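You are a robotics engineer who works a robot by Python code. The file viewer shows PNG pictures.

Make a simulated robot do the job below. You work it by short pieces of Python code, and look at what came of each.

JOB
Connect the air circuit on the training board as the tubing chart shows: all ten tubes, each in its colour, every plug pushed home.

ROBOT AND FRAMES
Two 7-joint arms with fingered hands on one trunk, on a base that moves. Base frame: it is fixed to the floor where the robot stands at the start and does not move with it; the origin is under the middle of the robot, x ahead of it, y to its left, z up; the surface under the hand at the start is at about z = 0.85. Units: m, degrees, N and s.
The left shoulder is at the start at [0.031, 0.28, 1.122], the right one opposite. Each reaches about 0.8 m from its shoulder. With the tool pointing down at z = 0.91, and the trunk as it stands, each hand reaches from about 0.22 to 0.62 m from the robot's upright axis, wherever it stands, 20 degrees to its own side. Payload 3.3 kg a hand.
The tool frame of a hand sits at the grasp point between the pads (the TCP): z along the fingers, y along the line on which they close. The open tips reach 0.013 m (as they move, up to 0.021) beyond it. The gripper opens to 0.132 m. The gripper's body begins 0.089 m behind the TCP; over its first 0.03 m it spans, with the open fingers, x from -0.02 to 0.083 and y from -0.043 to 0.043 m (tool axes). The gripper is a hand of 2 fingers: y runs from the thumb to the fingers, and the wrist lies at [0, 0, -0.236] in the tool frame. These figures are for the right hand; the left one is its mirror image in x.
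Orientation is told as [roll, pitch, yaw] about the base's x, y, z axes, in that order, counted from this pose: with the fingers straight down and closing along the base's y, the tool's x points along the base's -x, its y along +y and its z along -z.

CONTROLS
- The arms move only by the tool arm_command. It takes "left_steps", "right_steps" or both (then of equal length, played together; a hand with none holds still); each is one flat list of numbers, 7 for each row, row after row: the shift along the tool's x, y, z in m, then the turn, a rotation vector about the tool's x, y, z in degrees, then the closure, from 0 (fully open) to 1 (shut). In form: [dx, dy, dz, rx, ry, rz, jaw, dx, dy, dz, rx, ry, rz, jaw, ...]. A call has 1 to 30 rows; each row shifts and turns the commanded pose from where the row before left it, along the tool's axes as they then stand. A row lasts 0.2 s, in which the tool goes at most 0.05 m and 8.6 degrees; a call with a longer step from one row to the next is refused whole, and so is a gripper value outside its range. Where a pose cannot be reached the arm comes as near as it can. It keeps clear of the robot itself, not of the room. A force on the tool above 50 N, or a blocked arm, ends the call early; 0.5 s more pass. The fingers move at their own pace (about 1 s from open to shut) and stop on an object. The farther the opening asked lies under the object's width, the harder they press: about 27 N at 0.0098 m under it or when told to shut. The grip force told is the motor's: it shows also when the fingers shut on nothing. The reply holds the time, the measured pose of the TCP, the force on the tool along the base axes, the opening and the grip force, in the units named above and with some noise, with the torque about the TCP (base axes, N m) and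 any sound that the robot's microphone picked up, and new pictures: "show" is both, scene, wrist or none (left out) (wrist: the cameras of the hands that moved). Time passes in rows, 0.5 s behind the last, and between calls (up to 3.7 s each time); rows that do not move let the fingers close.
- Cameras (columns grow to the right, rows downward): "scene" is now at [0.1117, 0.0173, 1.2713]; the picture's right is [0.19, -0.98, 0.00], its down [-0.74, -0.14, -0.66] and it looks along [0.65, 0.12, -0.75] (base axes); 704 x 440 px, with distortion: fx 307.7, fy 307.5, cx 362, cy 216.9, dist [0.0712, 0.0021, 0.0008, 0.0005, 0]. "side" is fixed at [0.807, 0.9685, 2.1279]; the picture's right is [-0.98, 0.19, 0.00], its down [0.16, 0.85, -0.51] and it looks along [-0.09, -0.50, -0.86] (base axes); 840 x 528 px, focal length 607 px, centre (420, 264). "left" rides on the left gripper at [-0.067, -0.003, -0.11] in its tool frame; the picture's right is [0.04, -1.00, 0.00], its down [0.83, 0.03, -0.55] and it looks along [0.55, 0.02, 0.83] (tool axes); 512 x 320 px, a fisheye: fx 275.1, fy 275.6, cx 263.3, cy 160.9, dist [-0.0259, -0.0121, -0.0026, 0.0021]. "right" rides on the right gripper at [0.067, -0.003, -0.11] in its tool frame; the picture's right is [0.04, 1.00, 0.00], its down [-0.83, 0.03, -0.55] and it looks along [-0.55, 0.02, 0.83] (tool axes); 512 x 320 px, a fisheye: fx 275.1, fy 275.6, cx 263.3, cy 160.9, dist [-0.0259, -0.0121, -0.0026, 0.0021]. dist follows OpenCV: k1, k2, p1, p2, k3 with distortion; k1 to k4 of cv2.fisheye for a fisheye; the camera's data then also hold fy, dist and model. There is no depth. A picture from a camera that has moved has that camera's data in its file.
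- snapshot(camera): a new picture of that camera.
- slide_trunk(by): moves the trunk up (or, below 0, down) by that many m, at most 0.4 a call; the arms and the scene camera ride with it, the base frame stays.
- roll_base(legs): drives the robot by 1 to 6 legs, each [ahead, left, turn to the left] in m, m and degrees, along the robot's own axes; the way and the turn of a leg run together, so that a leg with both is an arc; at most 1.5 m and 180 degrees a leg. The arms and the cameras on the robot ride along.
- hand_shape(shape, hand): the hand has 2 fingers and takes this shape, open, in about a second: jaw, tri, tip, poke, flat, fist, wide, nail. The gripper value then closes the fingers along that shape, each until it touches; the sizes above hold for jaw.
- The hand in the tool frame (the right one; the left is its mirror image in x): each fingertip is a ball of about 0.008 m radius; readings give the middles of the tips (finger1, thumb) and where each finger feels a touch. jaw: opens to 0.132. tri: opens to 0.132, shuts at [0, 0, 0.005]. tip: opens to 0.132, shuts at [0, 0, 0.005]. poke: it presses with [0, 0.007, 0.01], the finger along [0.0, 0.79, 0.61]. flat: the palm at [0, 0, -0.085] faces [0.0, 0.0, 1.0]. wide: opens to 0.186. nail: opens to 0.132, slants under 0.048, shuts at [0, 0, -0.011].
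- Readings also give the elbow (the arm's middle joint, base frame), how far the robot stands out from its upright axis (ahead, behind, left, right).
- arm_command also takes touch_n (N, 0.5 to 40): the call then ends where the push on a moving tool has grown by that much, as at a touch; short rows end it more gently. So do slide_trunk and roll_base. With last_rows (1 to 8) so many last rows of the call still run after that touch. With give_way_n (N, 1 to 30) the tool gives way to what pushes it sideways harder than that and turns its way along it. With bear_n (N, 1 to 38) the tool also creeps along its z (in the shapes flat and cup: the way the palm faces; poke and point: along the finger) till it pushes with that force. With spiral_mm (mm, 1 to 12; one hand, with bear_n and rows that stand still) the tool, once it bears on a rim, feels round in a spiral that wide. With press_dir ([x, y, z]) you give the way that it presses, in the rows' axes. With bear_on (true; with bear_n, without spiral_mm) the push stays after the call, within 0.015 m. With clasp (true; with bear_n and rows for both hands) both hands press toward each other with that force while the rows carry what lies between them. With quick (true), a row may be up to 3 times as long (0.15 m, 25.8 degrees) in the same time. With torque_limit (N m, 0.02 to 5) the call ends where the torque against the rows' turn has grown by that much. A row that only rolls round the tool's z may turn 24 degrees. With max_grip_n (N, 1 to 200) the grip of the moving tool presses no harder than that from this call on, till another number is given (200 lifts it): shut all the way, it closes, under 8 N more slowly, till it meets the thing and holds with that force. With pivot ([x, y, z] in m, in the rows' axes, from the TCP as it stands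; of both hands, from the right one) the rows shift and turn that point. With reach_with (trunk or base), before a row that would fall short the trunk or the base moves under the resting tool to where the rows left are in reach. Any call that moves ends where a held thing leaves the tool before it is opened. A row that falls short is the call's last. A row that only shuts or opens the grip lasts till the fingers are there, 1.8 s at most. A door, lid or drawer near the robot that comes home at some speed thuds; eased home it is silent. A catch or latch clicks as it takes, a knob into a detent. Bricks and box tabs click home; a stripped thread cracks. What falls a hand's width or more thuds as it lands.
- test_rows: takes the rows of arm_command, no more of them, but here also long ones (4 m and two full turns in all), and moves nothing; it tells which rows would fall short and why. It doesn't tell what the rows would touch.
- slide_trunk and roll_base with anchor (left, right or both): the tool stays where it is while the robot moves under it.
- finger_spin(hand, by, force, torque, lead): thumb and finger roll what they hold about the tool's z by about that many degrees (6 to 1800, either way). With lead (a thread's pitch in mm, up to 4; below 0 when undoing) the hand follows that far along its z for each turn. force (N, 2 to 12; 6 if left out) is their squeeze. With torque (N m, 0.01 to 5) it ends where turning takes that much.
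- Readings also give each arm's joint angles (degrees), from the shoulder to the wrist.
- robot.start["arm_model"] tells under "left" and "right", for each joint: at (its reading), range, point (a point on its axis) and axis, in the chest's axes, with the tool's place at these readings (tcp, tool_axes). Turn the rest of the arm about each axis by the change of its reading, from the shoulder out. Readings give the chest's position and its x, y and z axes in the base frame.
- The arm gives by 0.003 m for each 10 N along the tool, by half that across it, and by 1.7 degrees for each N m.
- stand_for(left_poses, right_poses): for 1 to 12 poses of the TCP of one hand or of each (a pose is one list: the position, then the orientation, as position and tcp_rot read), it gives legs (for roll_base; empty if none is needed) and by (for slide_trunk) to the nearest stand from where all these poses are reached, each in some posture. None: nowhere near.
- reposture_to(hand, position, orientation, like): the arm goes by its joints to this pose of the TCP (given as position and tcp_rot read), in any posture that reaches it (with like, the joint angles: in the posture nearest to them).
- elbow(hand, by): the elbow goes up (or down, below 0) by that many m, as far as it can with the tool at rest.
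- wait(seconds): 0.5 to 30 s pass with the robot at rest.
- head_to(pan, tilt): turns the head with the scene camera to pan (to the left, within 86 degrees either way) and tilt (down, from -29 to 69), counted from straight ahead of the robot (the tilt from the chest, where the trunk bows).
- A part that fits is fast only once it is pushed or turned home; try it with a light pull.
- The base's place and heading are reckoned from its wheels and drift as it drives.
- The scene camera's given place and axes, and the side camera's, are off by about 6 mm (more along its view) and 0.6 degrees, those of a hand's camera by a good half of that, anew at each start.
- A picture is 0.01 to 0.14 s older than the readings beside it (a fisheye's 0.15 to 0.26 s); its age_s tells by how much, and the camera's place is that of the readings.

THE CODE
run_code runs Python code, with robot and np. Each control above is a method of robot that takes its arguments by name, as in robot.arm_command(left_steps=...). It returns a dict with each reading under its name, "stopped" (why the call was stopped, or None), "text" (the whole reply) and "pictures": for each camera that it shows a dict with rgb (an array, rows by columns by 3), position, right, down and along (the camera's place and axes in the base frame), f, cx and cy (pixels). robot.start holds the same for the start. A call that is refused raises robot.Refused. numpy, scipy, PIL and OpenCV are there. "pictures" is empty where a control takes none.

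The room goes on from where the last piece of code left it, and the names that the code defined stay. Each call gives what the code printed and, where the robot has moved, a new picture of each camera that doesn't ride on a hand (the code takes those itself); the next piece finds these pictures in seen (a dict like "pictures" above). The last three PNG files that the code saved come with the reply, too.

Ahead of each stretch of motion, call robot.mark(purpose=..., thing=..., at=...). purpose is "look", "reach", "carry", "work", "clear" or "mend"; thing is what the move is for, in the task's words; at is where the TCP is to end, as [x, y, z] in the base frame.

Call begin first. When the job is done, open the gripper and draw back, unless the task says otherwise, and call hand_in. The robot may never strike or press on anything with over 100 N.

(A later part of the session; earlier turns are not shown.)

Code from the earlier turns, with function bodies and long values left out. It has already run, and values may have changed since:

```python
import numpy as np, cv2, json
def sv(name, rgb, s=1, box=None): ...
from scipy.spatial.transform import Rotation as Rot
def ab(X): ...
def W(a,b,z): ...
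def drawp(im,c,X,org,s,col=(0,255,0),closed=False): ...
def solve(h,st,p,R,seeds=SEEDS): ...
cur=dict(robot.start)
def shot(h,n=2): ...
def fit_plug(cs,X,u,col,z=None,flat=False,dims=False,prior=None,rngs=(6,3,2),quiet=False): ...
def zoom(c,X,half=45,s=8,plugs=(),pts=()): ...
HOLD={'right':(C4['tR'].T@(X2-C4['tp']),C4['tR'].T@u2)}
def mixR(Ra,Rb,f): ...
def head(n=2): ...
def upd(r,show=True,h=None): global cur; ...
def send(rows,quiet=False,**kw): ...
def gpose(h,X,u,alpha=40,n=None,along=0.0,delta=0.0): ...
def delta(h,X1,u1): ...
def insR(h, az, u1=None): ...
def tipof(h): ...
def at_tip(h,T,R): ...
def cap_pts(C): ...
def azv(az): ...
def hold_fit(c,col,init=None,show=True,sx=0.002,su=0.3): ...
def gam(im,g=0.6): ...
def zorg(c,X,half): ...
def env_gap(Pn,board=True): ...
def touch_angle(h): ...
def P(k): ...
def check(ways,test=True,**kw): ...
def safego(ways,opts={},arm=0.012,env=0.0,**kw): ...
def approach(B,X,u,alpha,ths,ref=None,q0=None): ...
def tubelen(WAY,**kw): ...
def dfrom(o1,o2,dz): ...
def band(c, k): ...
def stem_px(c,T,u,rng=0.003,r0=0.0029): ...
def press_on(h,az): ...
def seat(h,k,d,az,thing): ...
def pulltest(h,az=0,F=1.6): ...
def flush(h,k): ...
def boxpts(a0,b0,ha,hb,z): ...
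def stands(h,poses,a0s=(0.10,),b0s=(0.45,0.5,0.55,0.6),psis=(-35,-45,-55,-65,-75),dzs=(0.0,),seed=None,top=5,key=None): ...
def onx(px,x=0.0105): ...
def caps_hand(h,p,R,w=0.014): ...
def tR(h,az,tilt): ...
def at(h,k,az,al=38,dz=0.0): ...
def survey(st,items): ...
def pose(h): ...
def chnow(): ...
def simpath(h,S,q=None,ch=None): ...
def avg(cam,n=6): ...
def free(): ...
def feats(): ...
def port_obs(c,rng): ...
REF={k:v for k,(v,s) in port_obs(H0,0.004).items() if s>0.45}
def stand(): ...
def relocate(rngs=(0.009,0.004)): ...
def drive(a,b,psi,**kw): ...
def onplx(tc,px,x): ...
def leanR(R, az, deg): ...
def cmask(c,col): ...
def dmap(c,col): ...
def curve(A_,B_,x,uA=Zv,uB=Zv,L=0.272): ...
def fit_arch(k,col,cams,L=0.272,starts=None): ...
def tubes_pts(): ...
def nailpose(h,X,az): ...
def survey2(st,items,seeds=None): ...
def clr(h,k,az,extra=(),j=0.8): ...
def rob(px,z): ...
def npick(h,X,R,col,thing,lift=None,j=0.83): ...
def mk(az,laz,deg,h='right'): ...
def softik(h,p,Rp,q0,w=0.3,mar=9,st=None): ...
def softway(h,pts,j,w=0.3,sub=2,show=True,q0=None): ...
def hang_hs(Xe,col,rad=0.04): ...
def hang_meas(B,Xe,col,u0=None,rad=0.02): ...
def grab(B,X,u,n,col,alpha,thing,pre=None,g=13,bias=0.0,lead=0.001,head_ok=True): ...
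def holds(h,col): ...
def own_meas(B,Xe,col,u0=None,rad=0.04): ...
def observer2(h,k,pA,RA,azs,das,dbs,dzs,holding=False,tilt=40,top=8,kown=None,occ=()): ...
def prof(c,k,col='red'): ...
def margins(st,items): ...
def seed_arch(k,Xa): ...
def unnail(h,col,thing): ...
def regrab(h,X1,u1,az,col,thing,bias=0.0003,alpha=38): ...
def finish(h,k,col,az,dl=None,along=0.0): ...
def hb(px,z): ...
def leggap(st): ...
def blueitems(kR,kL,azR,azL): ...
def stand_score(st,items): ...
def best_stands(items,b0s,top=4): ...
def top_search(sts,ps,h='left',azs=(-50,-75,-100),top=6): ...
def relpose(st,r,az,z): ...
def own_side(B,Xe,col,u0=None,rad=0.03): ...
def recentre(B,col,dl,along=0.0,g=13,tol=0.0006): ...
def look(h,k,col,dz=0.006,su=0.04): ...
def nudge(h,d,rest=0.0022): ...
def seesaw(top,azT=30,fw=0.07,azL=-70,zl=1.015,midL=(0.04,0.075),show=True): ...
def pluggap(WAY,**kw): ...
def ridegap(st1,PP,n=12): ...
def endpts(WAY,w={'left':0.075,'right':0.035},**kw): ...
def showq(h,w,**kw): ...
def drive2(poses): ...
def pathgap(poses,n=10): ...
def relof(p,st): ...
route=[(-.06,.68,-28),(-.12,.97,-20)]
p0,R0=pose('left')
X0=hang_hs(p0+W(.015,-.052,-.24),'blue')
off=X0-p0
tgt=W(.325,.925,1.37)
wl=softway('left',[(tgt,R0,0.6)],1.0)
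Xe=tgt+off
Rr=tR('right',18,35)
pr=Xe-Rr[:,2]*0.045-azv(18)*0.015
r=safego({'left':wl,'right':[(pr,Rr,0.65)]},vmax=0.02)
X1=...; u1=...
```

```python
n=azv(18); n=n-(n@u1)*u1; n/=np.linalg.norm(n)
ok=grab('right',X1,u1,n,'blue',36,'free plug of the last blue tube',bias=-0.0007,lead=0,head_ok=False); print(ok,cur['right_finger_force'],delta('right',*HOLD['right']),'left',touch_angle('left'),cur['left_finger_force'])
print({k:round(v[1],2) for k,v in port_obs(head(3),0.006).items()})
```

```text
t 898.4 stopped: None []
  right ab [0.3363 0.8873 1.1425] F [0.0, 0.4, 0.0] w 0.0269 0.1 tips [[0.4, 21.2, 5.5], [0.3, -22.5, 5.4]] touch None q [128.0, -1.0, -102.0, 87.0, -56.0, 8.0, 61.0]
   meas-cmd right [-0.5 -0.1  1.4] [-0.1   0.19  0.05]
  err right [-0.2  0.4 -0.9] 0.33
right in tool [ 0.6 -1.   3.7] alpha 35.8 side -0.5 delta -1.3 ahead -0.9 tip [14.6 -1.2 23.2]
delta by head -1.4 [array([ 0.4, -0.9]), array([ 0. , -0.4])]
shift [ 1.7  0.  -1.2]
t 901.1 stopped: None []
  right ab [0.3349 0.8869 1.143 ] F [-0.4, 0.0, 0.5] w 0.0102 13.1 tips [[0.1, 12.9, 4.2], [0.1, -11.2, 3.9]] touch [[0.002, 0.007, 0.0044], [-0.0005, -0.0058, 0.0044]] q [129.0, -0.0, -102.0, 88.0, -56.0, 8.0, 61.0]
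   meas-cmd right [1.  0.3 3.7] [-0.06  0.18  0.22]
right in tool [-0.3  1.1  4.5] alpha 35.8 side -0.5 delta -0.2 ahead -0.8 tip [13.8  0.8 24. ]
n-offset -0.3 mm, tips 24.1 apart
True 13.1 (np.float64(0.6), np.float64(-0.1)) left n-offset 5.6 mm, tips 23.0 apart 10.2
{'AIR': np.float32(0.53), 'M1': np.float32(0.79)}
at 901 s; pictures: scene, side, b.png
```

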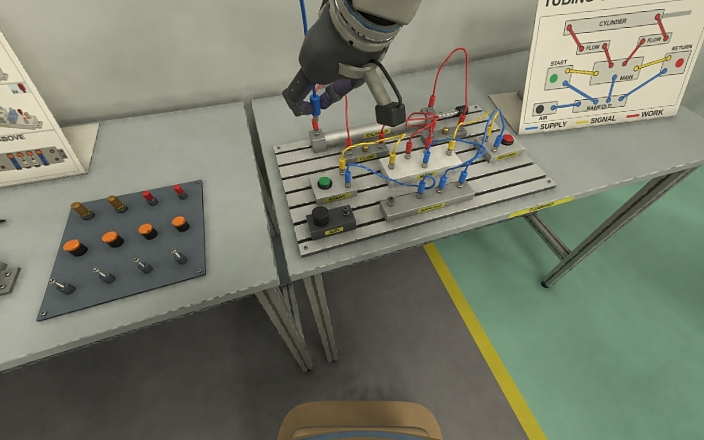

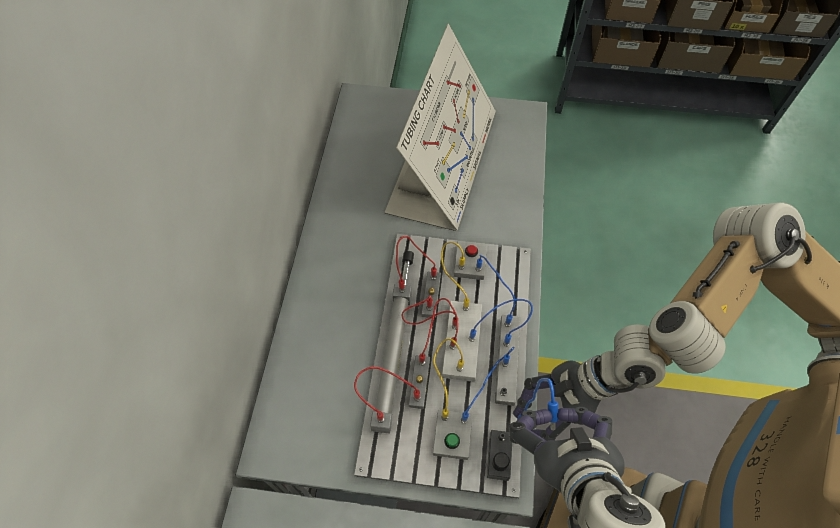

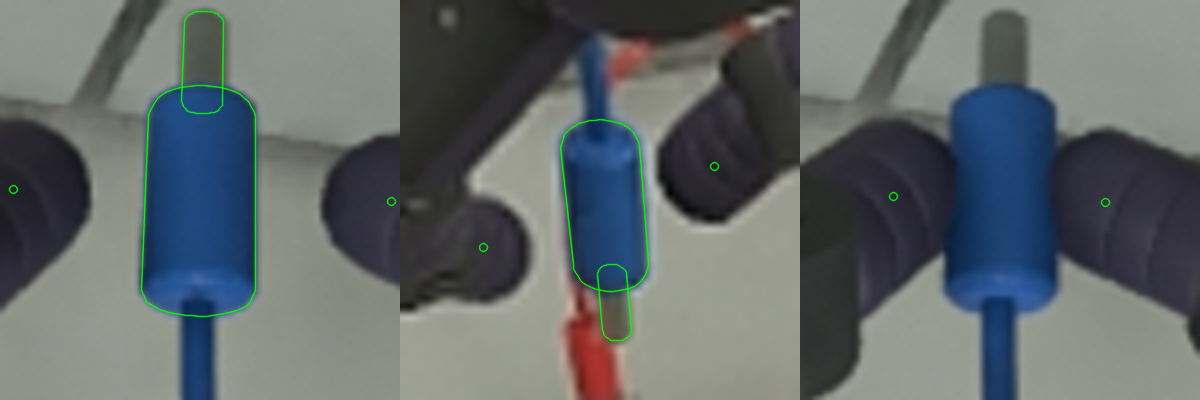

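```python
WAY=seesaw(W(.29,.82,1.232),fw=0.058,midL=(0.04,0.07),show=False); L_=tubelen(WAY,vmax=0.025)
robot.mark(purpose='carry',thing='last blue tube, turning it for the regrip',at=list(WAY['left'][-1][0]))
if L_<0.245:
    r=safego(WAY,arm=0.03,vmax=0.025)
    if r:
        im,C=holds('right','blue'); dl=delta('right',*HOLD['right']); print(dl); im2,C2=holds('left','blue'); sv('b.png',np.hstack([im,im2]))
        if cur['right_finger_force']>10 and abs(dl[0])<2.2:
            Xe=unnail('left','blue','lower plug of the last blue tube'); upd(robot.wait(seconds=0.8),False); X1,u1=own_meas('left',Xe,'blue'); print(touch_angle('right'),cur['right_finger_force'])
            print(cur.get('left_touch')); p0,R0=pose('left'); print('in tool',(R0.T@(X1-p0)*1000).round(1),R0.T@u1)
```

```text
tube span now 0.225 max 0.225
left q [ 91.  36. -94. 112. -38. -20.  15.] ikerr 0.0 {'chart': (0.548, 18), 'table': (0.152, 18), 'wall': (0.456, 12), 'parts': (0.086, 18), 'tubes': (0.082, 18)}
right q [ 142.   -0. -106.   72.  -65.   40.   37.] ikerr 0.0 {'chart': (0.568, 7), 'table': (0.28, 0), 'wall': (0.537, 0), 'parts': (0.211, 0), 'tubes': (0.195, 0)}
arm-arm 0.092 at 0 of 19 end 0.125
   ['every row is in reach']
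t 906.1 stopped: None []
  left ab [0.3402 0.8662 1.0146] F [-0.7, -0.1, -0.5] w 0.0063 10.4 tips [[-0.1, 10.3, -11.4], [-0.4, -12.7, -12.2]] touch [[0.0006, 0.0038, -0.006], [-0.0005, -0.0071, -0.0085]] q [97.0, 35.0, -102.0, 114.0, -32.0, -20.0, 19.0]
  right ab [0.2919 0.8355 1.2293] F [0.3, 0.6, -0.4] w 0.0102 12.9 tips [[0.1, 12.9, 4.2], [0.1, -11.2, 3.9]] touch [[0.0012, 0.0071, 0.0042], [0.0001, -0.0055, 0.0041]] q [142.0, 1.0, -104.0, 75.0, -66.0, 38.0, 39.0]
   meas-cmd left [-0.6 -0.3  0.1] [-0.17  0.37  0.1 ]
   meas-cmd right [1.6 1.1 1.6] [ 0.1  -0.16 -0.18]
  err left [-2.3  0.3 -1.2] 0.33
  err right [ 0.2  0.8 -2.3] 0.54
right in tool [0.1 1.1 3.9] alpha 38.7 side -1.1 delta -0.9 ahead -1.0 tip [15.2  0.6 22.7]
n-offset -0.4 mm, tips 24.1 apart 12.9
(np.float64(-0.1), np.float64(0.1))
left in tool [ 1.7 -2.6 -7.5] alpha 89.9 side -1.0 delta -12.7 ahead -1.7 tip [-22.4  -3.1  -7.4]
n-offset 4.5 mm, tips 23.0 apart 10.4
own [0.3149 0.8693 1.0153] [-0.2898 -0.2577 -0.9217]
n-offset -0.6 mm, tips 24.1 apart 12.2
None
in tool [-15.5  15.  -21.6] [-0.6327  0.35    0.6908]
at 911 s; pictures: scene, side, b.png, a.png
```

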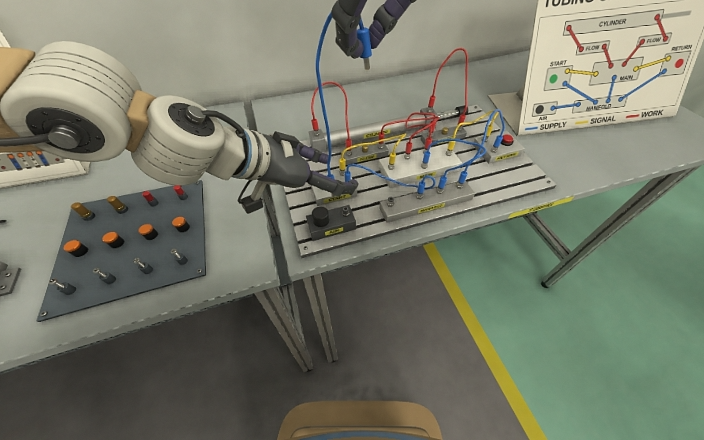

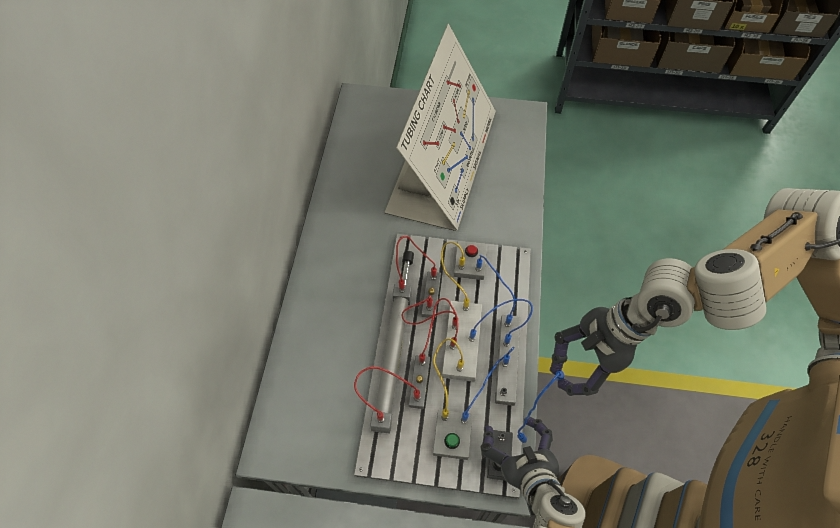

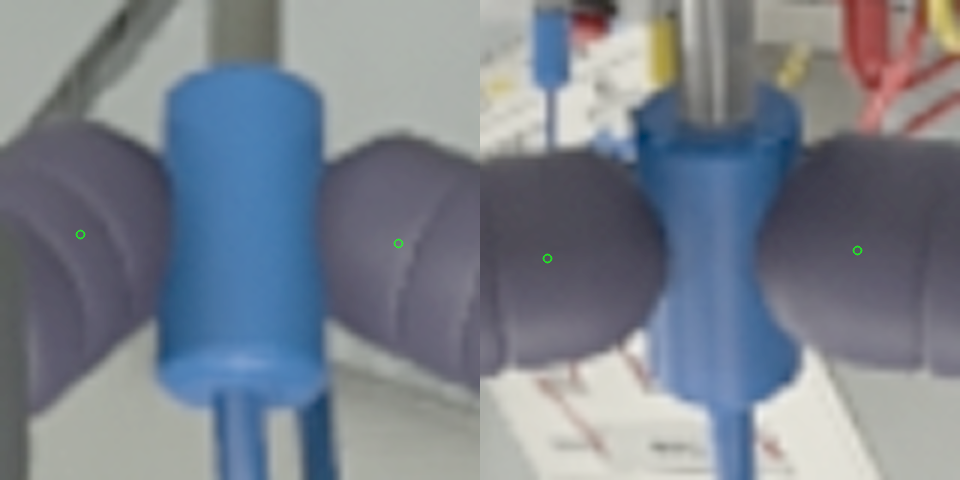

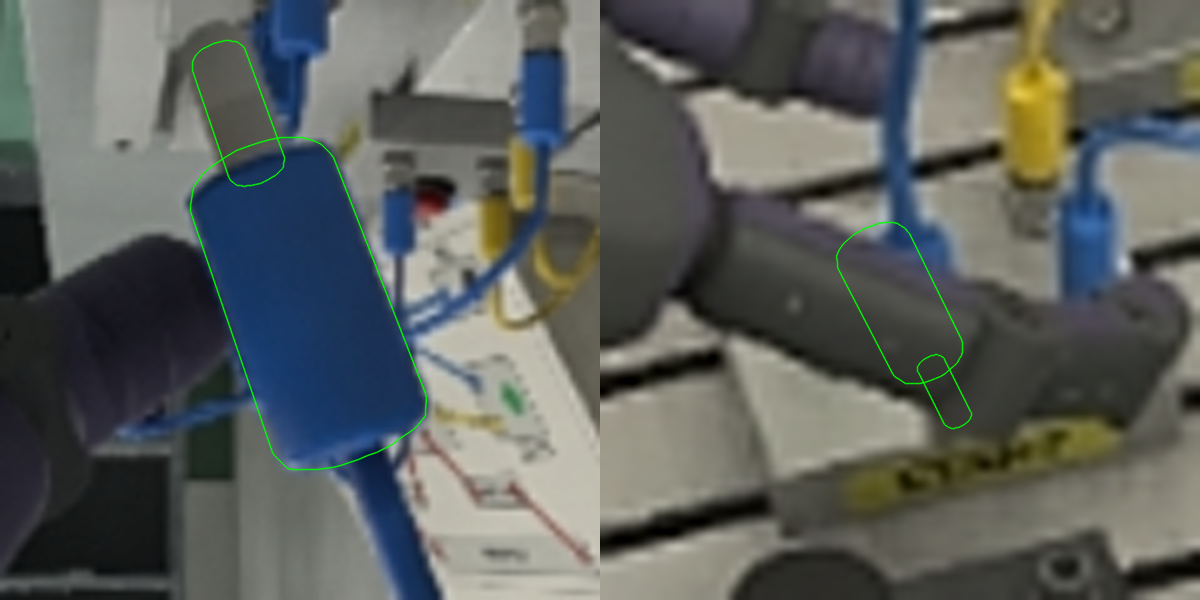

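```python
CB=shot('left',4); H=head(3); tiles=[]
for ub in (0.0,0.07,0.14):
    u0=W(-.385,ub,-.92); u0/=np.linalg.norm(u0)
    Xa,ua=fit_plug([CB],X1,u0,'blue',prior=lambda x,v:(v-u0)/0.01,rngs=(4,3,2)); print(ab(Xa),ab(ua))
    tiles.append(np.vstack([gam(zoom(CB,Xa,60,4,[(Xa,ua)])),zoom(H,Xa,20,12,[(Xa,ua)])]))
sv('a.png',np.hstack(tiles))
```

```text
plug [0.3155 0.867  1.0154] dir [-0.355  0.009 -0.935] r,L 0.0062 0.0242 n 132 rms px 0.46
[0.3155 0.867  1.0154] [-0.3546  0.0086 -0.935 ]
plug [0.3155 0.8667 1.0153] dir [-0.365  0.075 -0.928] r,L 0.0062 0.0242 n 131 rms px 0.45
[0.3155 0.8667 1.0153] [-0.3654  0.0747 -0.9278]
plug [0.3155 0.8668 1.0153] dir [-0.374  0.14  -0.917] r,L 0.0062 0.0242 n 131 rms px 0.46
[0.3155 0.8668 1.0153] [-0.374   0.1398 -0.9168]
at 911 s; pictures: a.png
```

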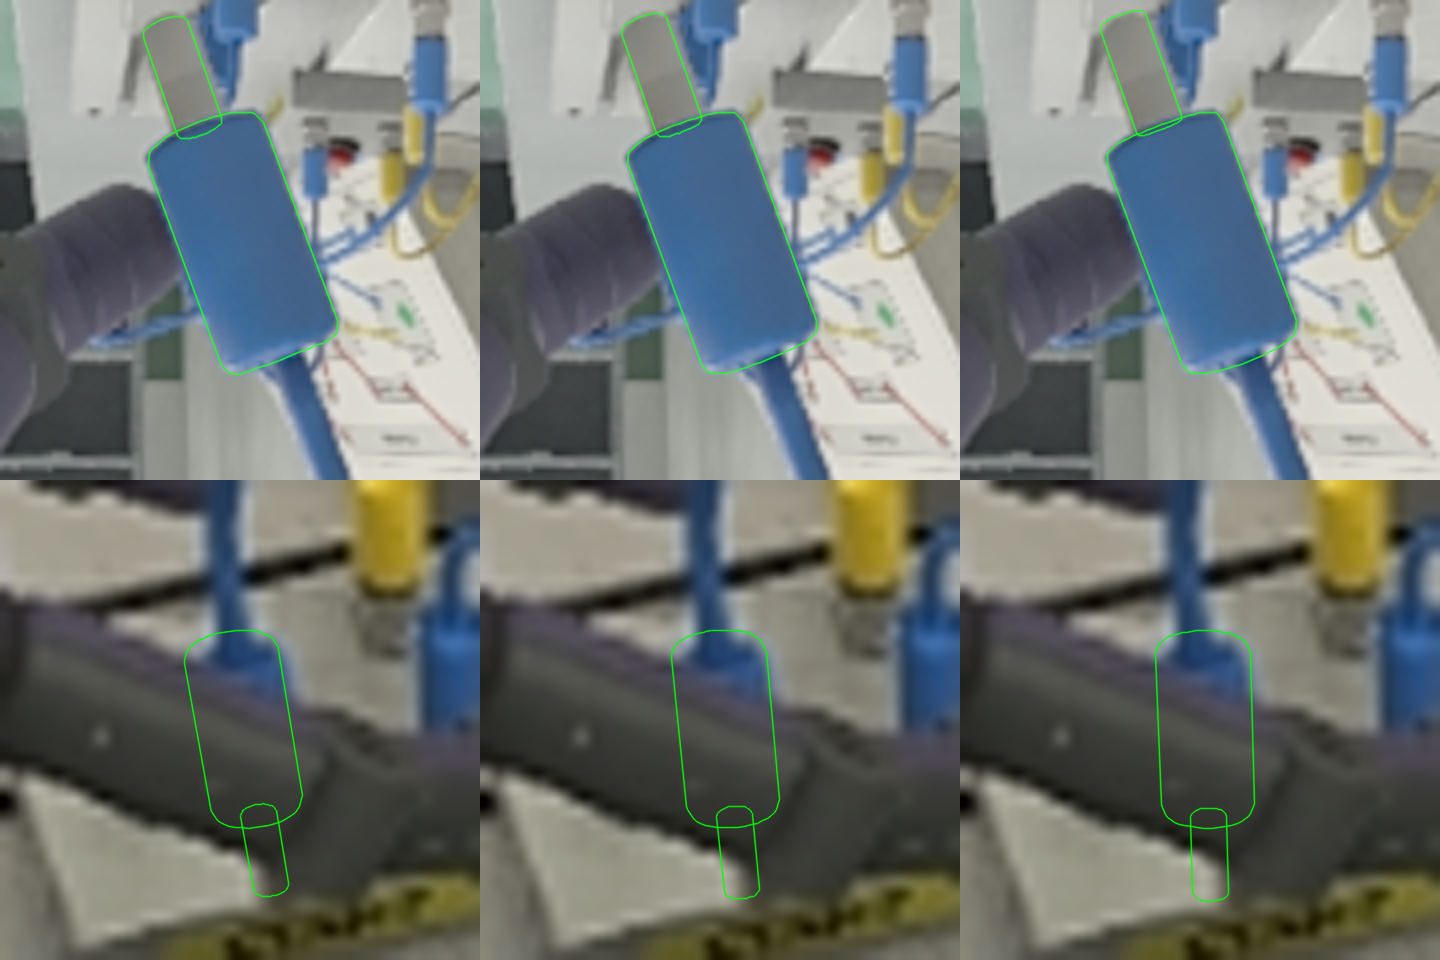

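```python
u1=W(-.36,.04,-.932); u1/=np.linalg.norm(u1); X1=Xa.copy()
n=azv(-70); n=n-(n@u1)*u1; n/=np.linalg.norm(n); pg,Rg=gpose('left',X1,u1,38,n=n)
res=check({'left':[((p0+pg)/2,mixR(R0,Rg,.5),0.65),(pg,Rg,0.8)]},vmax=0.025)
if res['reach'] and res['arm']>0.03:
    ok=regrab('left',X1,u1,-70,'blue','lower plug of the last blue tube',bias=-0.0001); print(ok,cur['left_finger_force'],delta('left',*HOLD['left']))
```

```text
left q [101.  27. -95.  92. -55.  17.  27.] ikerr 0.0 {'chart': (0.551, 0), 'table': (0.148, 2), 'wall': (0.492, 5), 'parts': (0.079, 2), 'tubes': (0.077, 0)}
arm-arm 0.1 at 5 of 6 end 0.1
   ['every row is in reach']
t 912.5 stopped: None []
  left ab [0.3174 0.8855 1.02  ] F [0.2, -0.4, 0.5] w 0.0249 0.0 tips [[-0.1, 15.9, 3.7], [0.3, -19.2, 3.2]] touch None q [105.0, 27.0, -100.0, 94.0, -51.0, 18.0, 30.0]
   meas-cmd left [ 2.5 -0.9  1.1] [-0.13 -0.1   0.02]
  err left [ 2.4 -0.9  1.2] 0.16
left in tool [ 0.1 -0.3  6. ] alpha 37.0 side 0.3 delta 0.5 ahead 0.6 tip [-14.4  -0.2  25.2]
delta by head 3.9 [array([-0.8, -2.6]), array([ 0.1, -0.9])]
shift [0. 0. 0.]
t 914.7 stopped: None []
  left ab [0.3174 0.8854 1.0197] F [-0.3, 0.6, 0.5] w 0.0098 12.9 tips [[0.8, 12.4, 4.2], [0.4, -10.0, 3.9]] touch [[0.001, 0.0078, 0.0055], [0.0004, -0.0042, 0.0047]] q [105.0, 27.0, -100.0, 94.0, -51.0, 18.0, 30.0]
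   meas-cmd left [ 2.5 -0.9  0.9] [-0.13 -0.16 -0.  ]
left in tool [0.5 0.8 5.1] alpha 36.4 side -1.4 delta 0.4 ahead -0.4 tip [-13.8   0.2  24.5]
n-offset 0.7 mm, tips 22.4 apart
True 12.9 (np.float64(0.6), np.float64(-0.9))
at 915 s; pictures: scene, side, b.png
```

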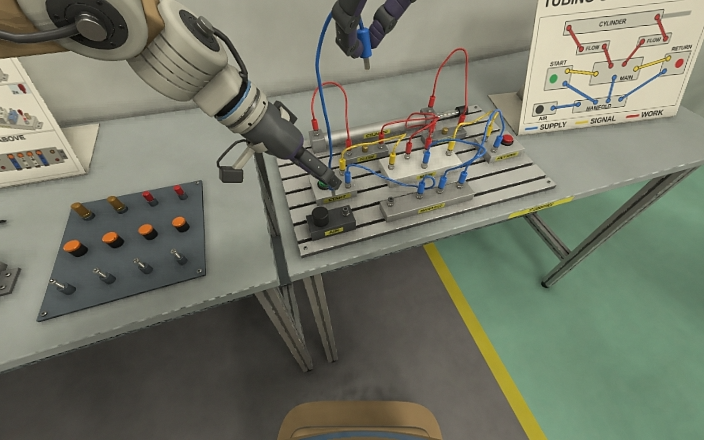

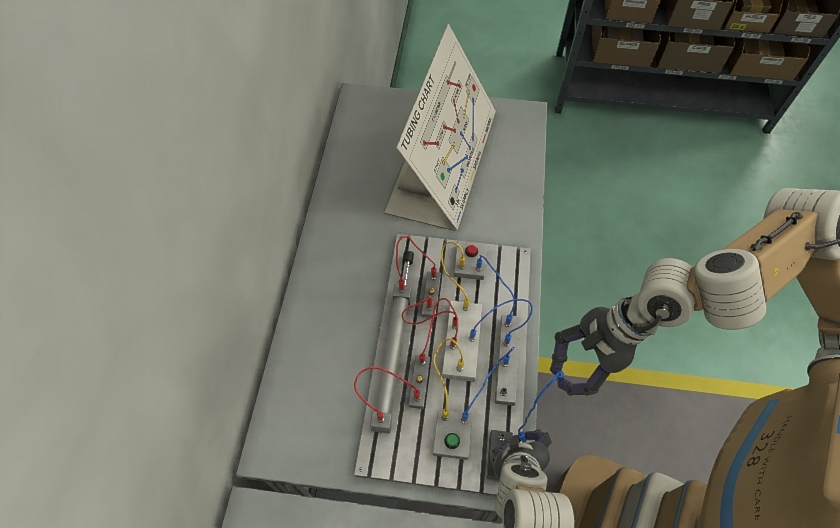

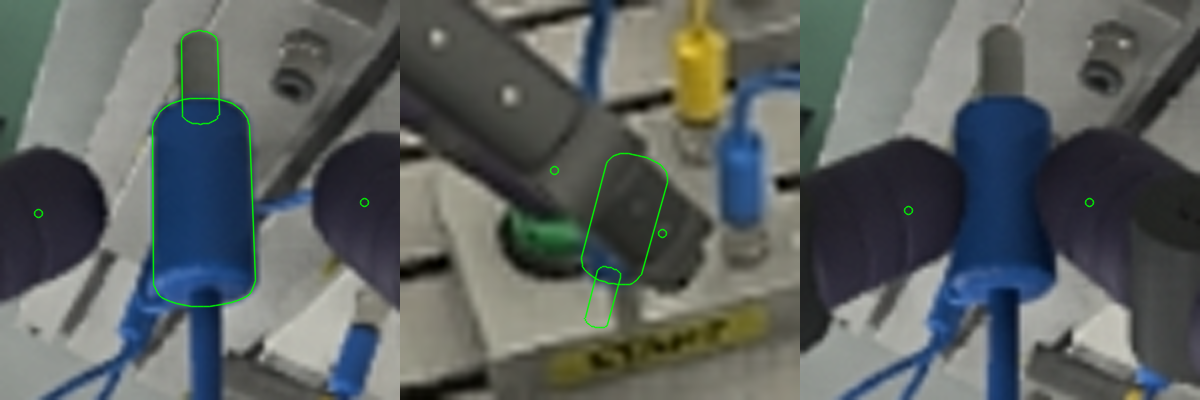

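```python
im,C=holds('right','blue'); ST=tuple(stand())+(0.1,)
for az in (0,5,10,15):
    RA=insR('right',az); pA=at_tip('right',P('M1')+[0,0,0.010],RA); s=solve('right',ST,pA,RA,seeds=[np.array([100,10,-115,90,-40,-10,50.])])
    print(az,{k:round(v,3) for k,v in env_gap(cap_pts(caps_hand('right',pA-[0,0,.022],RA,0.022))).items()},(round(s[0][0]),s[0][1].round()) if s else None)
azA=5; RA=insR('right',azA); pA=at_tip('right',P('M1')+[0,0,0.010],RA)
obs=observer2('left','M1',pA,RA,[-60,-70,-80],[-0.01,0.005,0.02,0.035],[0.07,0.085,0.10,0.115],[0.03,0.045,0.06],holding=True)
o=port_obs(head(3),0.006); print({k:(ab(v[0]-REF[k])*1000).round(1) for k,v in o.items() if k in REF})
```

```text
right in tool [0.  1.1 4.1] alpha 38.9 side -1.0 delta -0.7 ahead -0.8 tip [15.2  0.6 22.9]
n-offset -0.5 mm, tips 24.1 apart 13.2
0 {'chart': 0.404, 'table': 0.051, 'wall': 0.532, 'parts': 0.009, 'tubes': 0.012} (22, array([ 93.,  13., -99.,  97., -62., -36.,  60.]))
5 {'chart': 0.4, 'table': 0.051, 'wall': 0.531, 'parts': 0.009, 'tubes': 0.01} (25, array([ 91.,  16., -96.,  98., -59., -34.,  50.]))
10 {'chart': 0.397, 'table': 0.051, 'wall': 0.529, 'parts': 0.009, 'tubes': 0.008} (28, array([ 89.,  19., -94.,  98., -56., -32.,  41.]))
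15 {'chart': 0.393, 'table': 0.051, 'wall': 0.527, 'parts': 0.008, 'tubes': 0.007} (30, array([ 88.,  21., -92.,  97., -54., -29.,  33.]))
0 (-60, 0.035, 0.085, 0.03) [0.027, 0.022, 0.035] {'clear': 0.008, 'dist': 0.208, 'az': -83.0, 'el': -24.0, 'off': 22.0} sep 88 m 30
1 (-70, 0.035, 0.07, 0.045) [0.025, 0.013, 0.034] {'clear': 0.01, 'dist': 0.208, 'az': -88.0, 'el': -29.0, 'off': 20.0} sep 93 m 31
2 (-80, 0.035, 0.07, 0.045) [0.029, 0.012, 0.034] {'clear': 0.005, 'dist': 0.213, 'az': -94.0, 'el': -28.0, 'off': 16.0} sep 99 m 32
3 (-60, 0.035, 0.085, 0.045) [0.031, 0.024, 0.035] {'clear': 0.014, 'dist': 0.215, 'az': -83.0, 'el': -28.0, 'off': 23.0} sep 88 m 29
4 (-70, 0.035, 0.085, 0.045) [0.036, 0.022, 0.035] {'clear': 0.007, 'dist': 0.221, 'az': -88.0, 'el': -27.0, 'off': 19.0} sep 93 m 31
5 (-60, 0.035, 0.1, 0.03) [0.041, 0.033, 0.035] {'clear': 0.007, 'dist': 0.222, 'az': -83.0, 'el': -23.0, 'off': 22.0} sep 88 m 30
6 (-60, 0.035, 0.1, 0.045) [0.044, 0.036, 0.035] {'clear': 0.012, 'dist': 0.228, 'az': -83.0, 'el': -26.0, 'off': 23.0} sep 88 m 29
7 (-60, 0.02, 0.1, 0.045) [0.036, 0.045, 0.035] {'clear': 0.006, 'dist': 0.23, 'az': -79.0, 'el': -26.0, 'off': 19.0} sep 84 m 28
{'M1': array([-0.4, -0.3,  0. ])}
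at 915 s; pictures: none, as the robot has not moved
```

```python
azA=3; RA=insR('right',azA); pA=at_tip('right',P('M1')+[0,0,0.010],RA)
pB,RB=obs[6]; pr0,Rr0=pose('right'); pl0,Rl0=pose('left')
WAY={'right':[(W(.305,.765,1.11),mixR(Rr0,RA,.6),1.0),(pA+W(-.008,0,.05),RA,1.0),(pA,RA,1.0)],'left':[(W(.36,.89,1.01),mixR(Rl0,RB,.6),1.0),(pB+W(-.003,.012,.012),RB,1.0),(pB,RB,1.0)]}
L_=tubelen(WAY,vmax=0.025); pluggap(WAY,vmax=0.025)
robot.mark(purpose='carry',thing='last blue tube to manifold port 1',at=list(pA))
if L_<0.24:
    r=safego(WAY,arm=0.02,vmax=0.025)
    if r: d=look('right','M1','blue'); print('left',touch_angle('left'),cur['left_finger_force'])
```

```text
tube span now 0.210 max 0.210
right held plug gap 0.025 at 14, end 0.025
left held plug gap 0.039 at 14, end 0.039
left q [ 93.  21. -96.  94. -53. -17.  29.] ikerr 0.0 {'chart': (0.523, 14), 'table': (0.103, 14), 'wall': (0.473, 14), 'parts': (0.049, 14), 'tubes': (0.036, 14)}
right q [  95.   13. -106.   97.  -54.  -31.   58.] ikerr 0.0 {'chart': (0.413, 14), 'table': (0.073, 14), 'wall': (0.532, 14), 'parts': (0.024, 14), 'tubes': (0.021, 14)}
arm-arm 0.044 at 14 of 15 end 0.044
   ['every row is in reach']
t 918.6 stopped: None []
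  left ab [0.3768 0.8626 0.9629] F [1.1, 0.0, -0.3] w 0.0097 12.9 tips [[0.8, 12.4, 4.2], [0.4, -10.0, 3.9]] touch [[0.0012, 0.0086, 0.0044], [0.0004, -0.005, 0.0051]] q [100.0, 20.0, -106.0, 96.0, -46.0, -14.0, 35.0]
  right ab [0.3415 0.7571 0.937 ] F [0.2, 0.1, 0.3] w 0.0102 13.1 tips [[0.8, 11.8, 4.2], [0.1, -11.2, 3.9]] touch [[0.0014, 0.0065, 0.0039], [-0.0004, -0.006, 0.0039]] q [103.0, 11.0, -118.0, 100.0, -46.0, -28.0, 64.0]
   meas-cmd right [-1.2 -1.8 -1. ] [-0.03  0.12  0.17]
   meas-cmd left [ 0.2 -0.2 -3.2] [ 0.15 -0.12 -0.18]
  err right [-1.2 -1.8 -1. ] 0.21
  err left [-2.6  0.7 -4.3] 0.34
right in tool [0.4 1.  3.9] alpha 33.0 side -0.2 delta -1.1 ahead -0.9 tip [13.5  0.9 24.1]
right across by sleeve -1.2 by stem -1.4 scores 0.64 0.90 tilt seen 0.6 mm per pic px 0.055
   by height [-4.5 -1.5 -7.6]
left across by sleeve -1.4 by stem -0.8 scores 0.87 0.72 tilt seen 8.1 mm per pic px 0.071
offset (a,b,z) mm [ -0.6  -1.4 -10.1] port [0.3422 0.7423 0.8986] tilt [ 0.1    0.016 -0.995]
n-offset -0.1 mm, tips 23.0 apart 13.1
left n-offset 0.6 mm, tips 22.4 apart 12.9
at 919 s; pictures: scene, side, a.png, b.png
```

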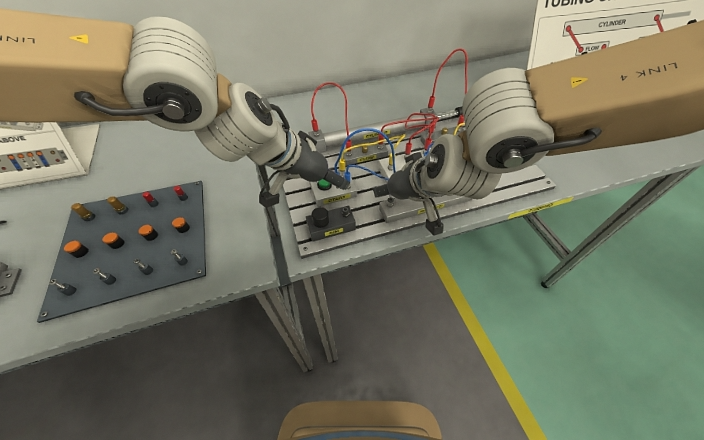

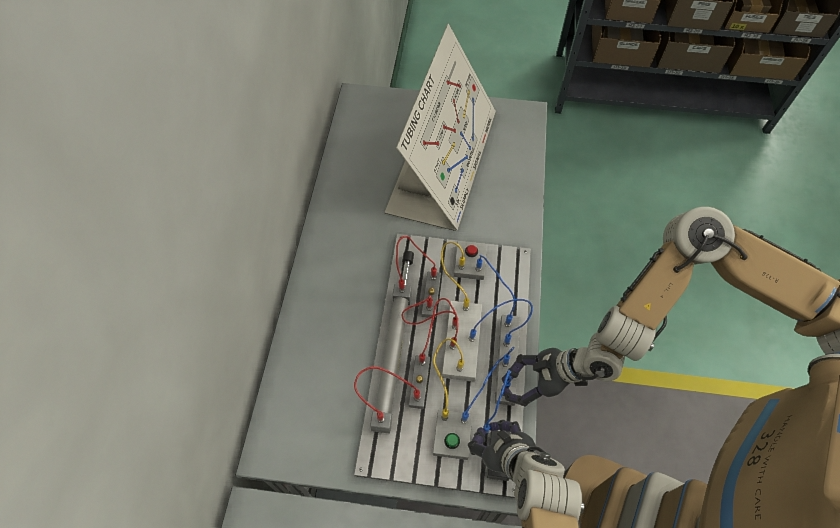

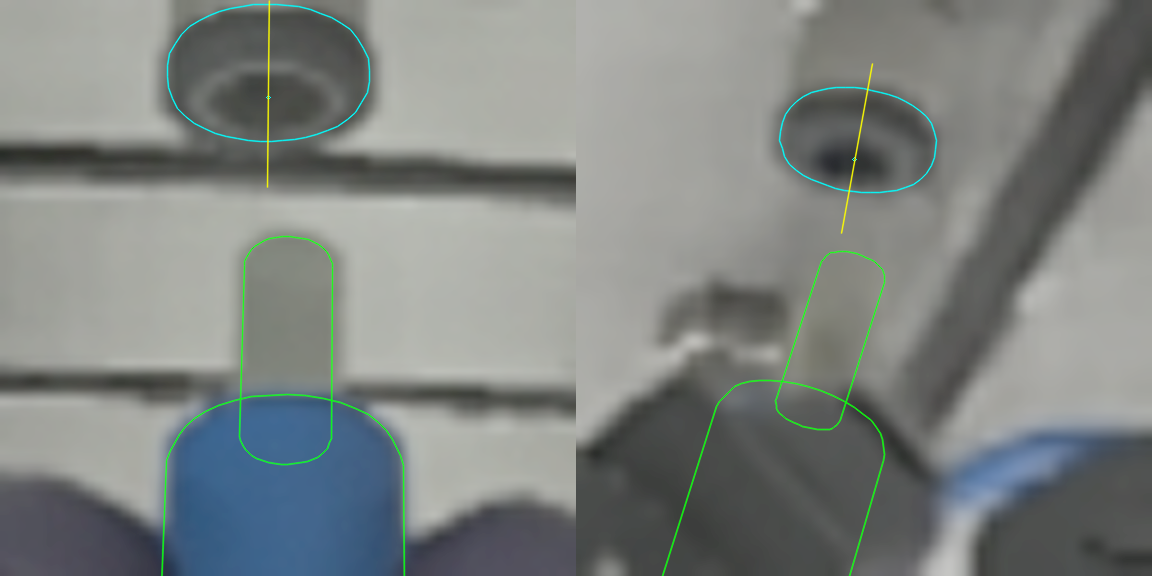

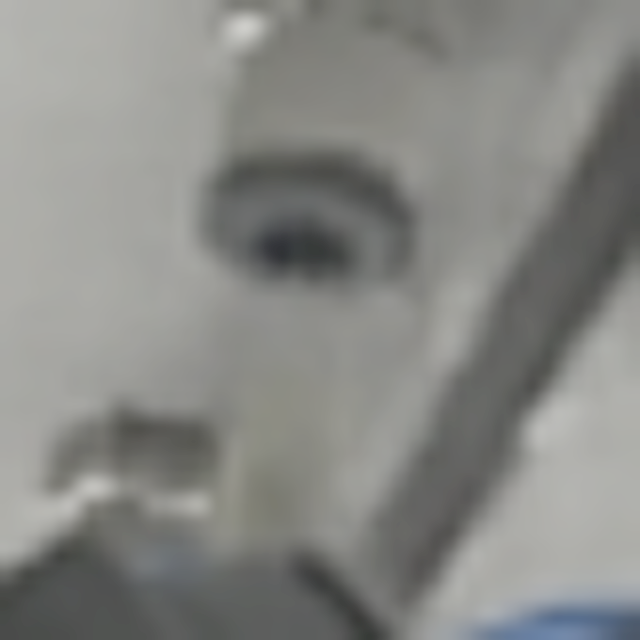

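```python
C=shot('right',4); Xh_,uh_,tc=hold_fit(C,'blue',su=0.2,sx=0.002); HOLD['right']=(Xh_,uh_)
p,R=pose('right'); T=p+R@tipof('right'); Rnew=mixR(R,insR('right',azA),0.85); d=dfrom(-1.2,-0.8,-9.8); pn=at_tip('right',T+d+[0,0,0.0035],Rnew); print(ab(pn-p)*1000,np.degrees(Rot.from_matrix(R.T@Rnew).magnitude()))
rv=np.degrees(Rot.from_matrix(R.T@Rnew).as_rotvec()); Rm=mixR(R,Rnew,.5)
send({'right':np.array([list(R.T@(pn-p)/2)+list(rv/2)+[1.0],list(Rm.T@(pn-p)/2)+list(rv/2)+[1.0],[0,0,0,0,0,0,1.0]])},quiet=True); d=look('right','M1','blue')
```

```text
right in tool [1.3 0.9 2.5] alpha 28.4 side -0.3 delta -2.4 ahead -1.7 tip [12.8  0.8 23.7]
[ 3.4616 -0.8309 -5.8499] 8.886230990565243
right in tool [1.1 0.9 2.9] alpha 30.0 side 0.4 delta -2.1 ahead -1.4 tip [13.2  1.  23.8]
right across by sleeve 0.1 by stem 0.1 scores 0.74 0.89 tilt seen 0.6 mm per pic px 0.055
   by height [-1.1  0.  -3.2]
left across by sleeve -2.9 by stem -4.6 scores 0.90 0.57 tilt seen 5.9 mm per pic px 0.073
offset (a,b,z) mm [-2.9 -0.1 -1.7] port [0.3397 0.7414 0.9026] tilt [ 0.002  0.01  -1.   ]
n-offset -0.5 mm, tips 23.0 apart 12.6
at 920 s; pictures: scene, side, a.png, b.png
```

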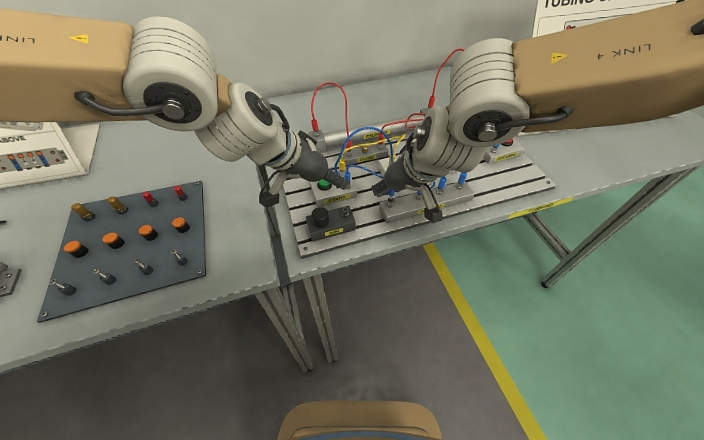

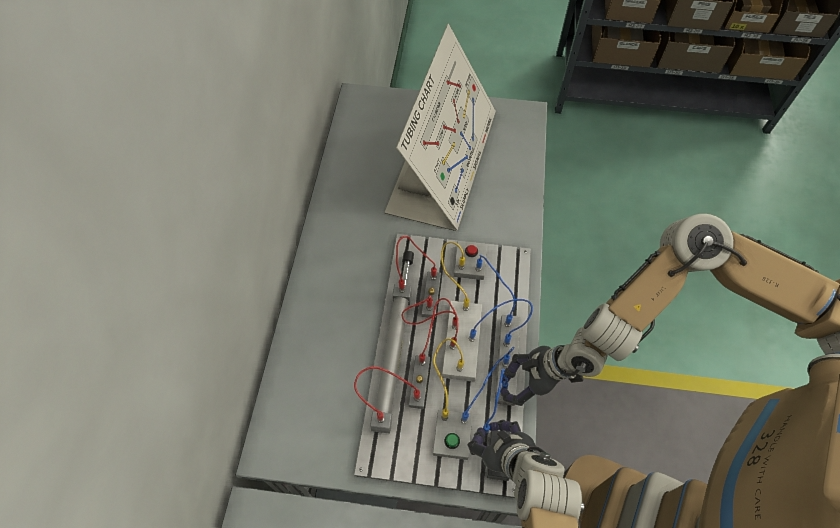

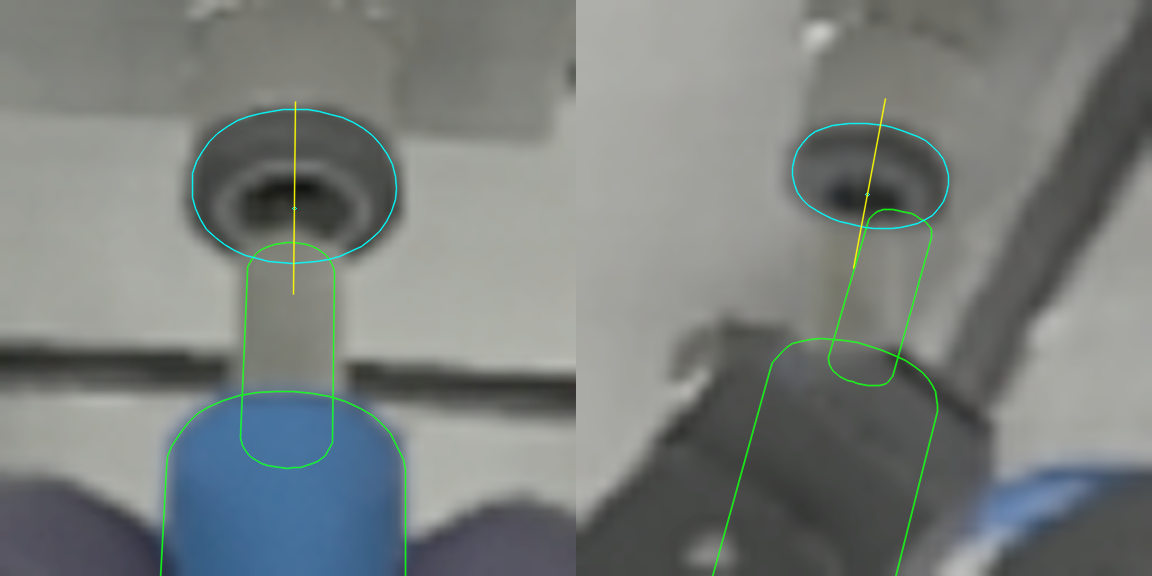

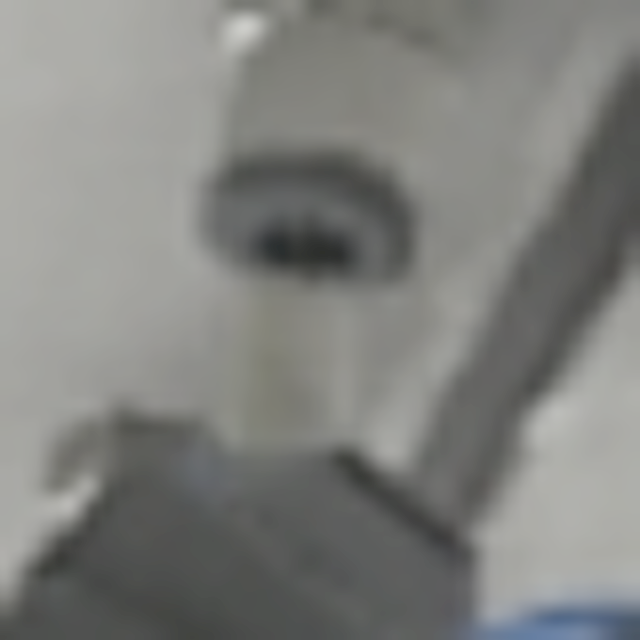

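```python
c=shot('left',10); M=P('M1')+[0,0,0.008]; im=zoom(c,M,20,16).astype(float); lo,hi=np.percentile(im[250:460,200:400],[2,99]); im2=np.clip((im-lo)/(hi-lo)*255,0,255).astype(np.uint8).copy(); o=zorg(c,M,20)
for da in (-0.0025,0.0025): drawp(im2,c,[P('M1')+W(da,0,z) for z in(-0.004,0.02)],o,16,(255,0,0))
sv('a.png',im2)
```

```text
at 920 s; pictures: a.png
```

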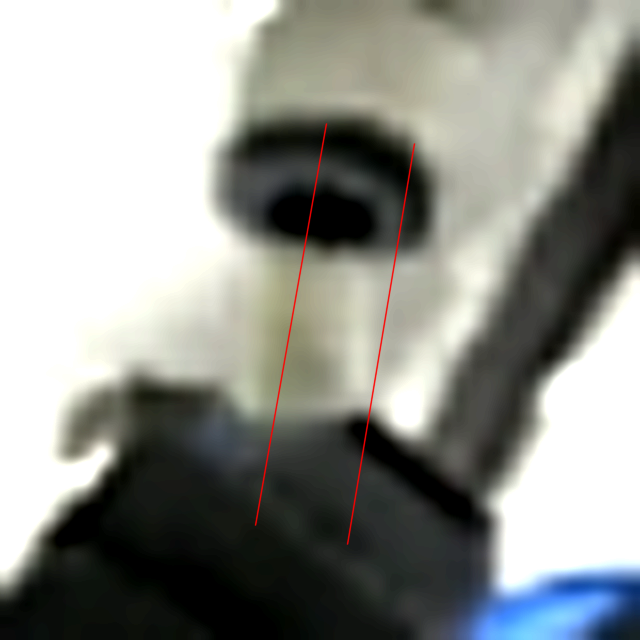

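```python
al=np.radians(36.0); uh_=np.array([np.sin(al),-0.004,np.cos(al)]); uh_/=np.linalg.norm(uh_); Xh_,uh_=np.array([-0.0001,0.001,0.0044]),uh_; HOLD['right']=(Xh_,uh_)
p,R=pose('right'); T=p+R@tipof('right'); Rnew=mixR(R,insR('right',azA),0.92); d=dfrom(0.1,0.2,0); pn=at_tip('right',T+d,Rnew); print(ab(pn-p)*1000,np.degrees(Rot.from_matrix(R.T@Rnew).magnitude()))
rv=np.degrees(Rot.from_matrix(R.T@Rnew).as_rotvec()); Rm=mixR(R,Rnew,.5)
send({'right':np.array([list(R.T@(pn-p)/2)+list(rv/2)+[1.0],list(Rm.T@(pn-p)/2)+list(rv/2)+[1.0],[0,0,0,0,0,0,1.0]])},quiet=True); d=look('right','M1','blue',su=0.01)
c=shot('left',10); im=zoom(c,M,20,16).astype(float); lo,hi=np.percentile(im[250:460,200:400],[2,99]); sv('b.png',np.clip((im-lo)/(hi-lo)*255,0,255).astype(np.uint8))
```

```text
[-2.4112 -0.0024 -0.1071] 5.41399071189992
right in tool [-0.   0.7  5. ] alpha 35.8 side 1.1 delta -0.1 ahead -0.2 tip [14.1  1.1 24.5]
right across by sleeve -1.2 by stem -1.3 scores 0.78 0.82 tilt seen 1.5 mm per pic px 0.055
   by height [-2.5 -1.4  0. ]
left across by sleeve -1.1 by stem 0.3 scores 0.78 0.66 tilt seen 2.8 mm per pic px 0.072
offset (a,b,z) mm [-0.3 -1.3 -1.4] port [0.3406 0.7418 0.8997] tilt [-0.01   0.025 -1.   ]
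n-offset -0.6 mm, tips 24.3 apart 5.6
at 921 s; pictures: scene, side, a.png, b.png
```

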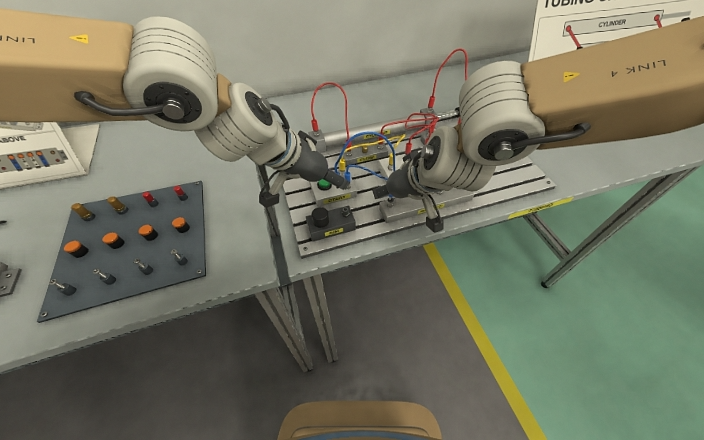

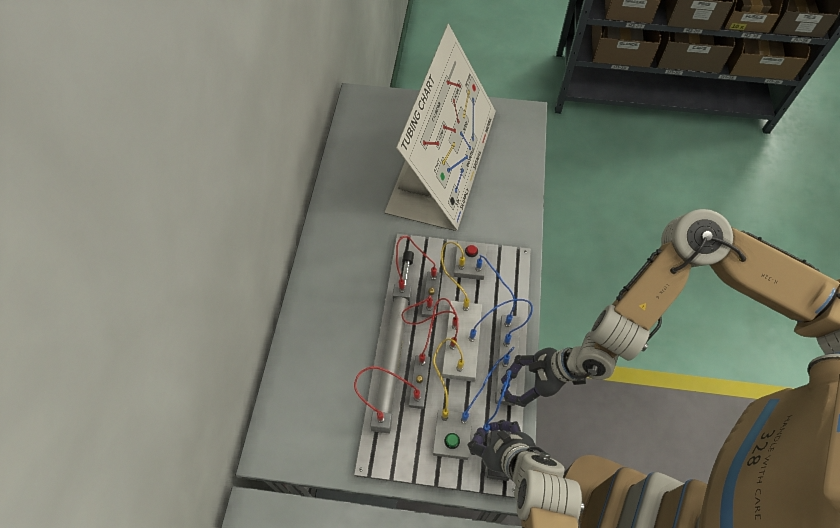

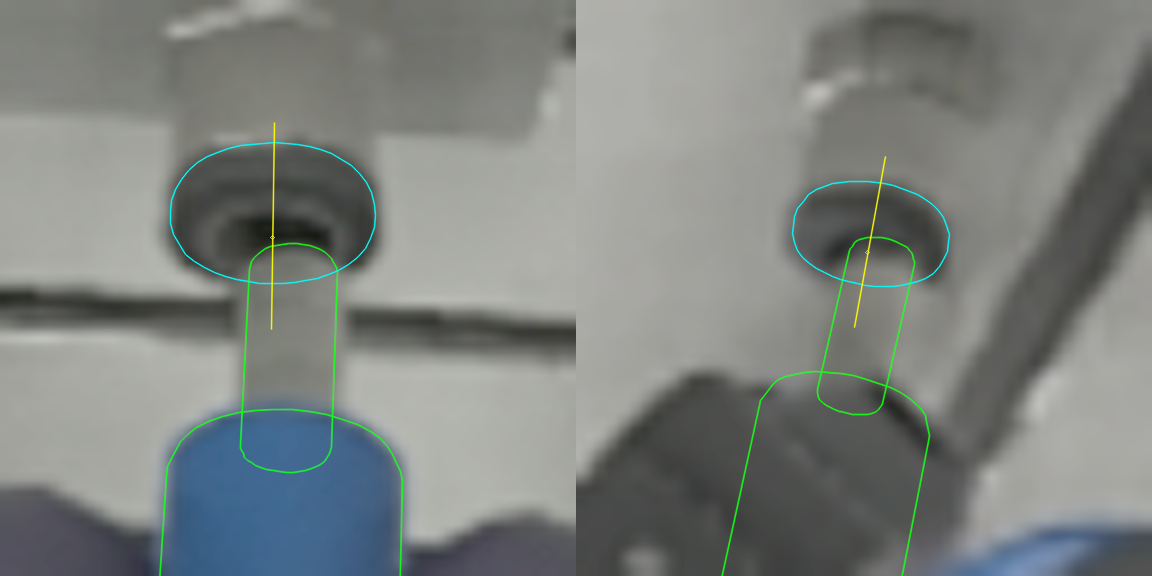

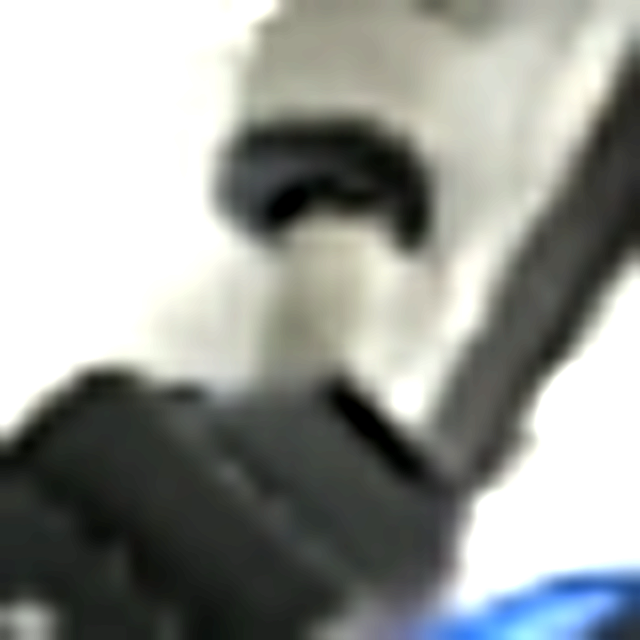

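```python
d=dfrom(-1.15,-0.9,-1.5)
robot.mark(purpose='work',thing='last blue tube into manifold port 1',at=list(pose('right')[0]+d+[0,0,-0.013]))
p,R=pose('right'); z0=p[2]; st_=[np.r_[d[:2],0],np.zeros(3),np.array([0,0,-0.001])]+[np.array([0,0,-0.002])]*8
r=send({'right':np.array([list(R.T@s)+[0,0,0,1] for s in st_])},touch_n=5); print('depth %.1f'%((z0-pose('right')[0][2]-0.0015)*1000))
im,C=holds('right','blue'); print(delta('right',*HOLD['right']))
sv('a.png',np.hstack([im,gam(zoom(shot('left',4),P('M1')+[0,0,0.008],24,10),0.55)]))
```

```text
t 923.4 stopped: stopped in row 9 (right hand): the force on the tool changed by as much as was asked; the commanded pose now lies on the row's line, as far along as the tool got []
  right ab [0.3425 0.7559 0.922 ] F [0.6, 0.6, -1.1] w 0.0101 11.9 tips [[0.3, 12.4, 4.5], [0.2, -10.7, 3.6]] touch [[0.0007, 0.0085, 0.0043], [0.0006, -0.0051, 0.0037]] q [102.0, 10.0, -117.0, 96.0, -47.0, -24.0, 61.0]
depth 4.1
right in tool [0.3 1.2 4.1] alpha 34.1 side -0.0 delta -0.8 ahead -0.7 tip [13.8  1.2 24.1]
n-offset -0.4 mm, tips 23.1 apart 11.9
(np.float64(0.0), np.float64(-0.1))
at 923 s; pictures: scene, side, a.png
```

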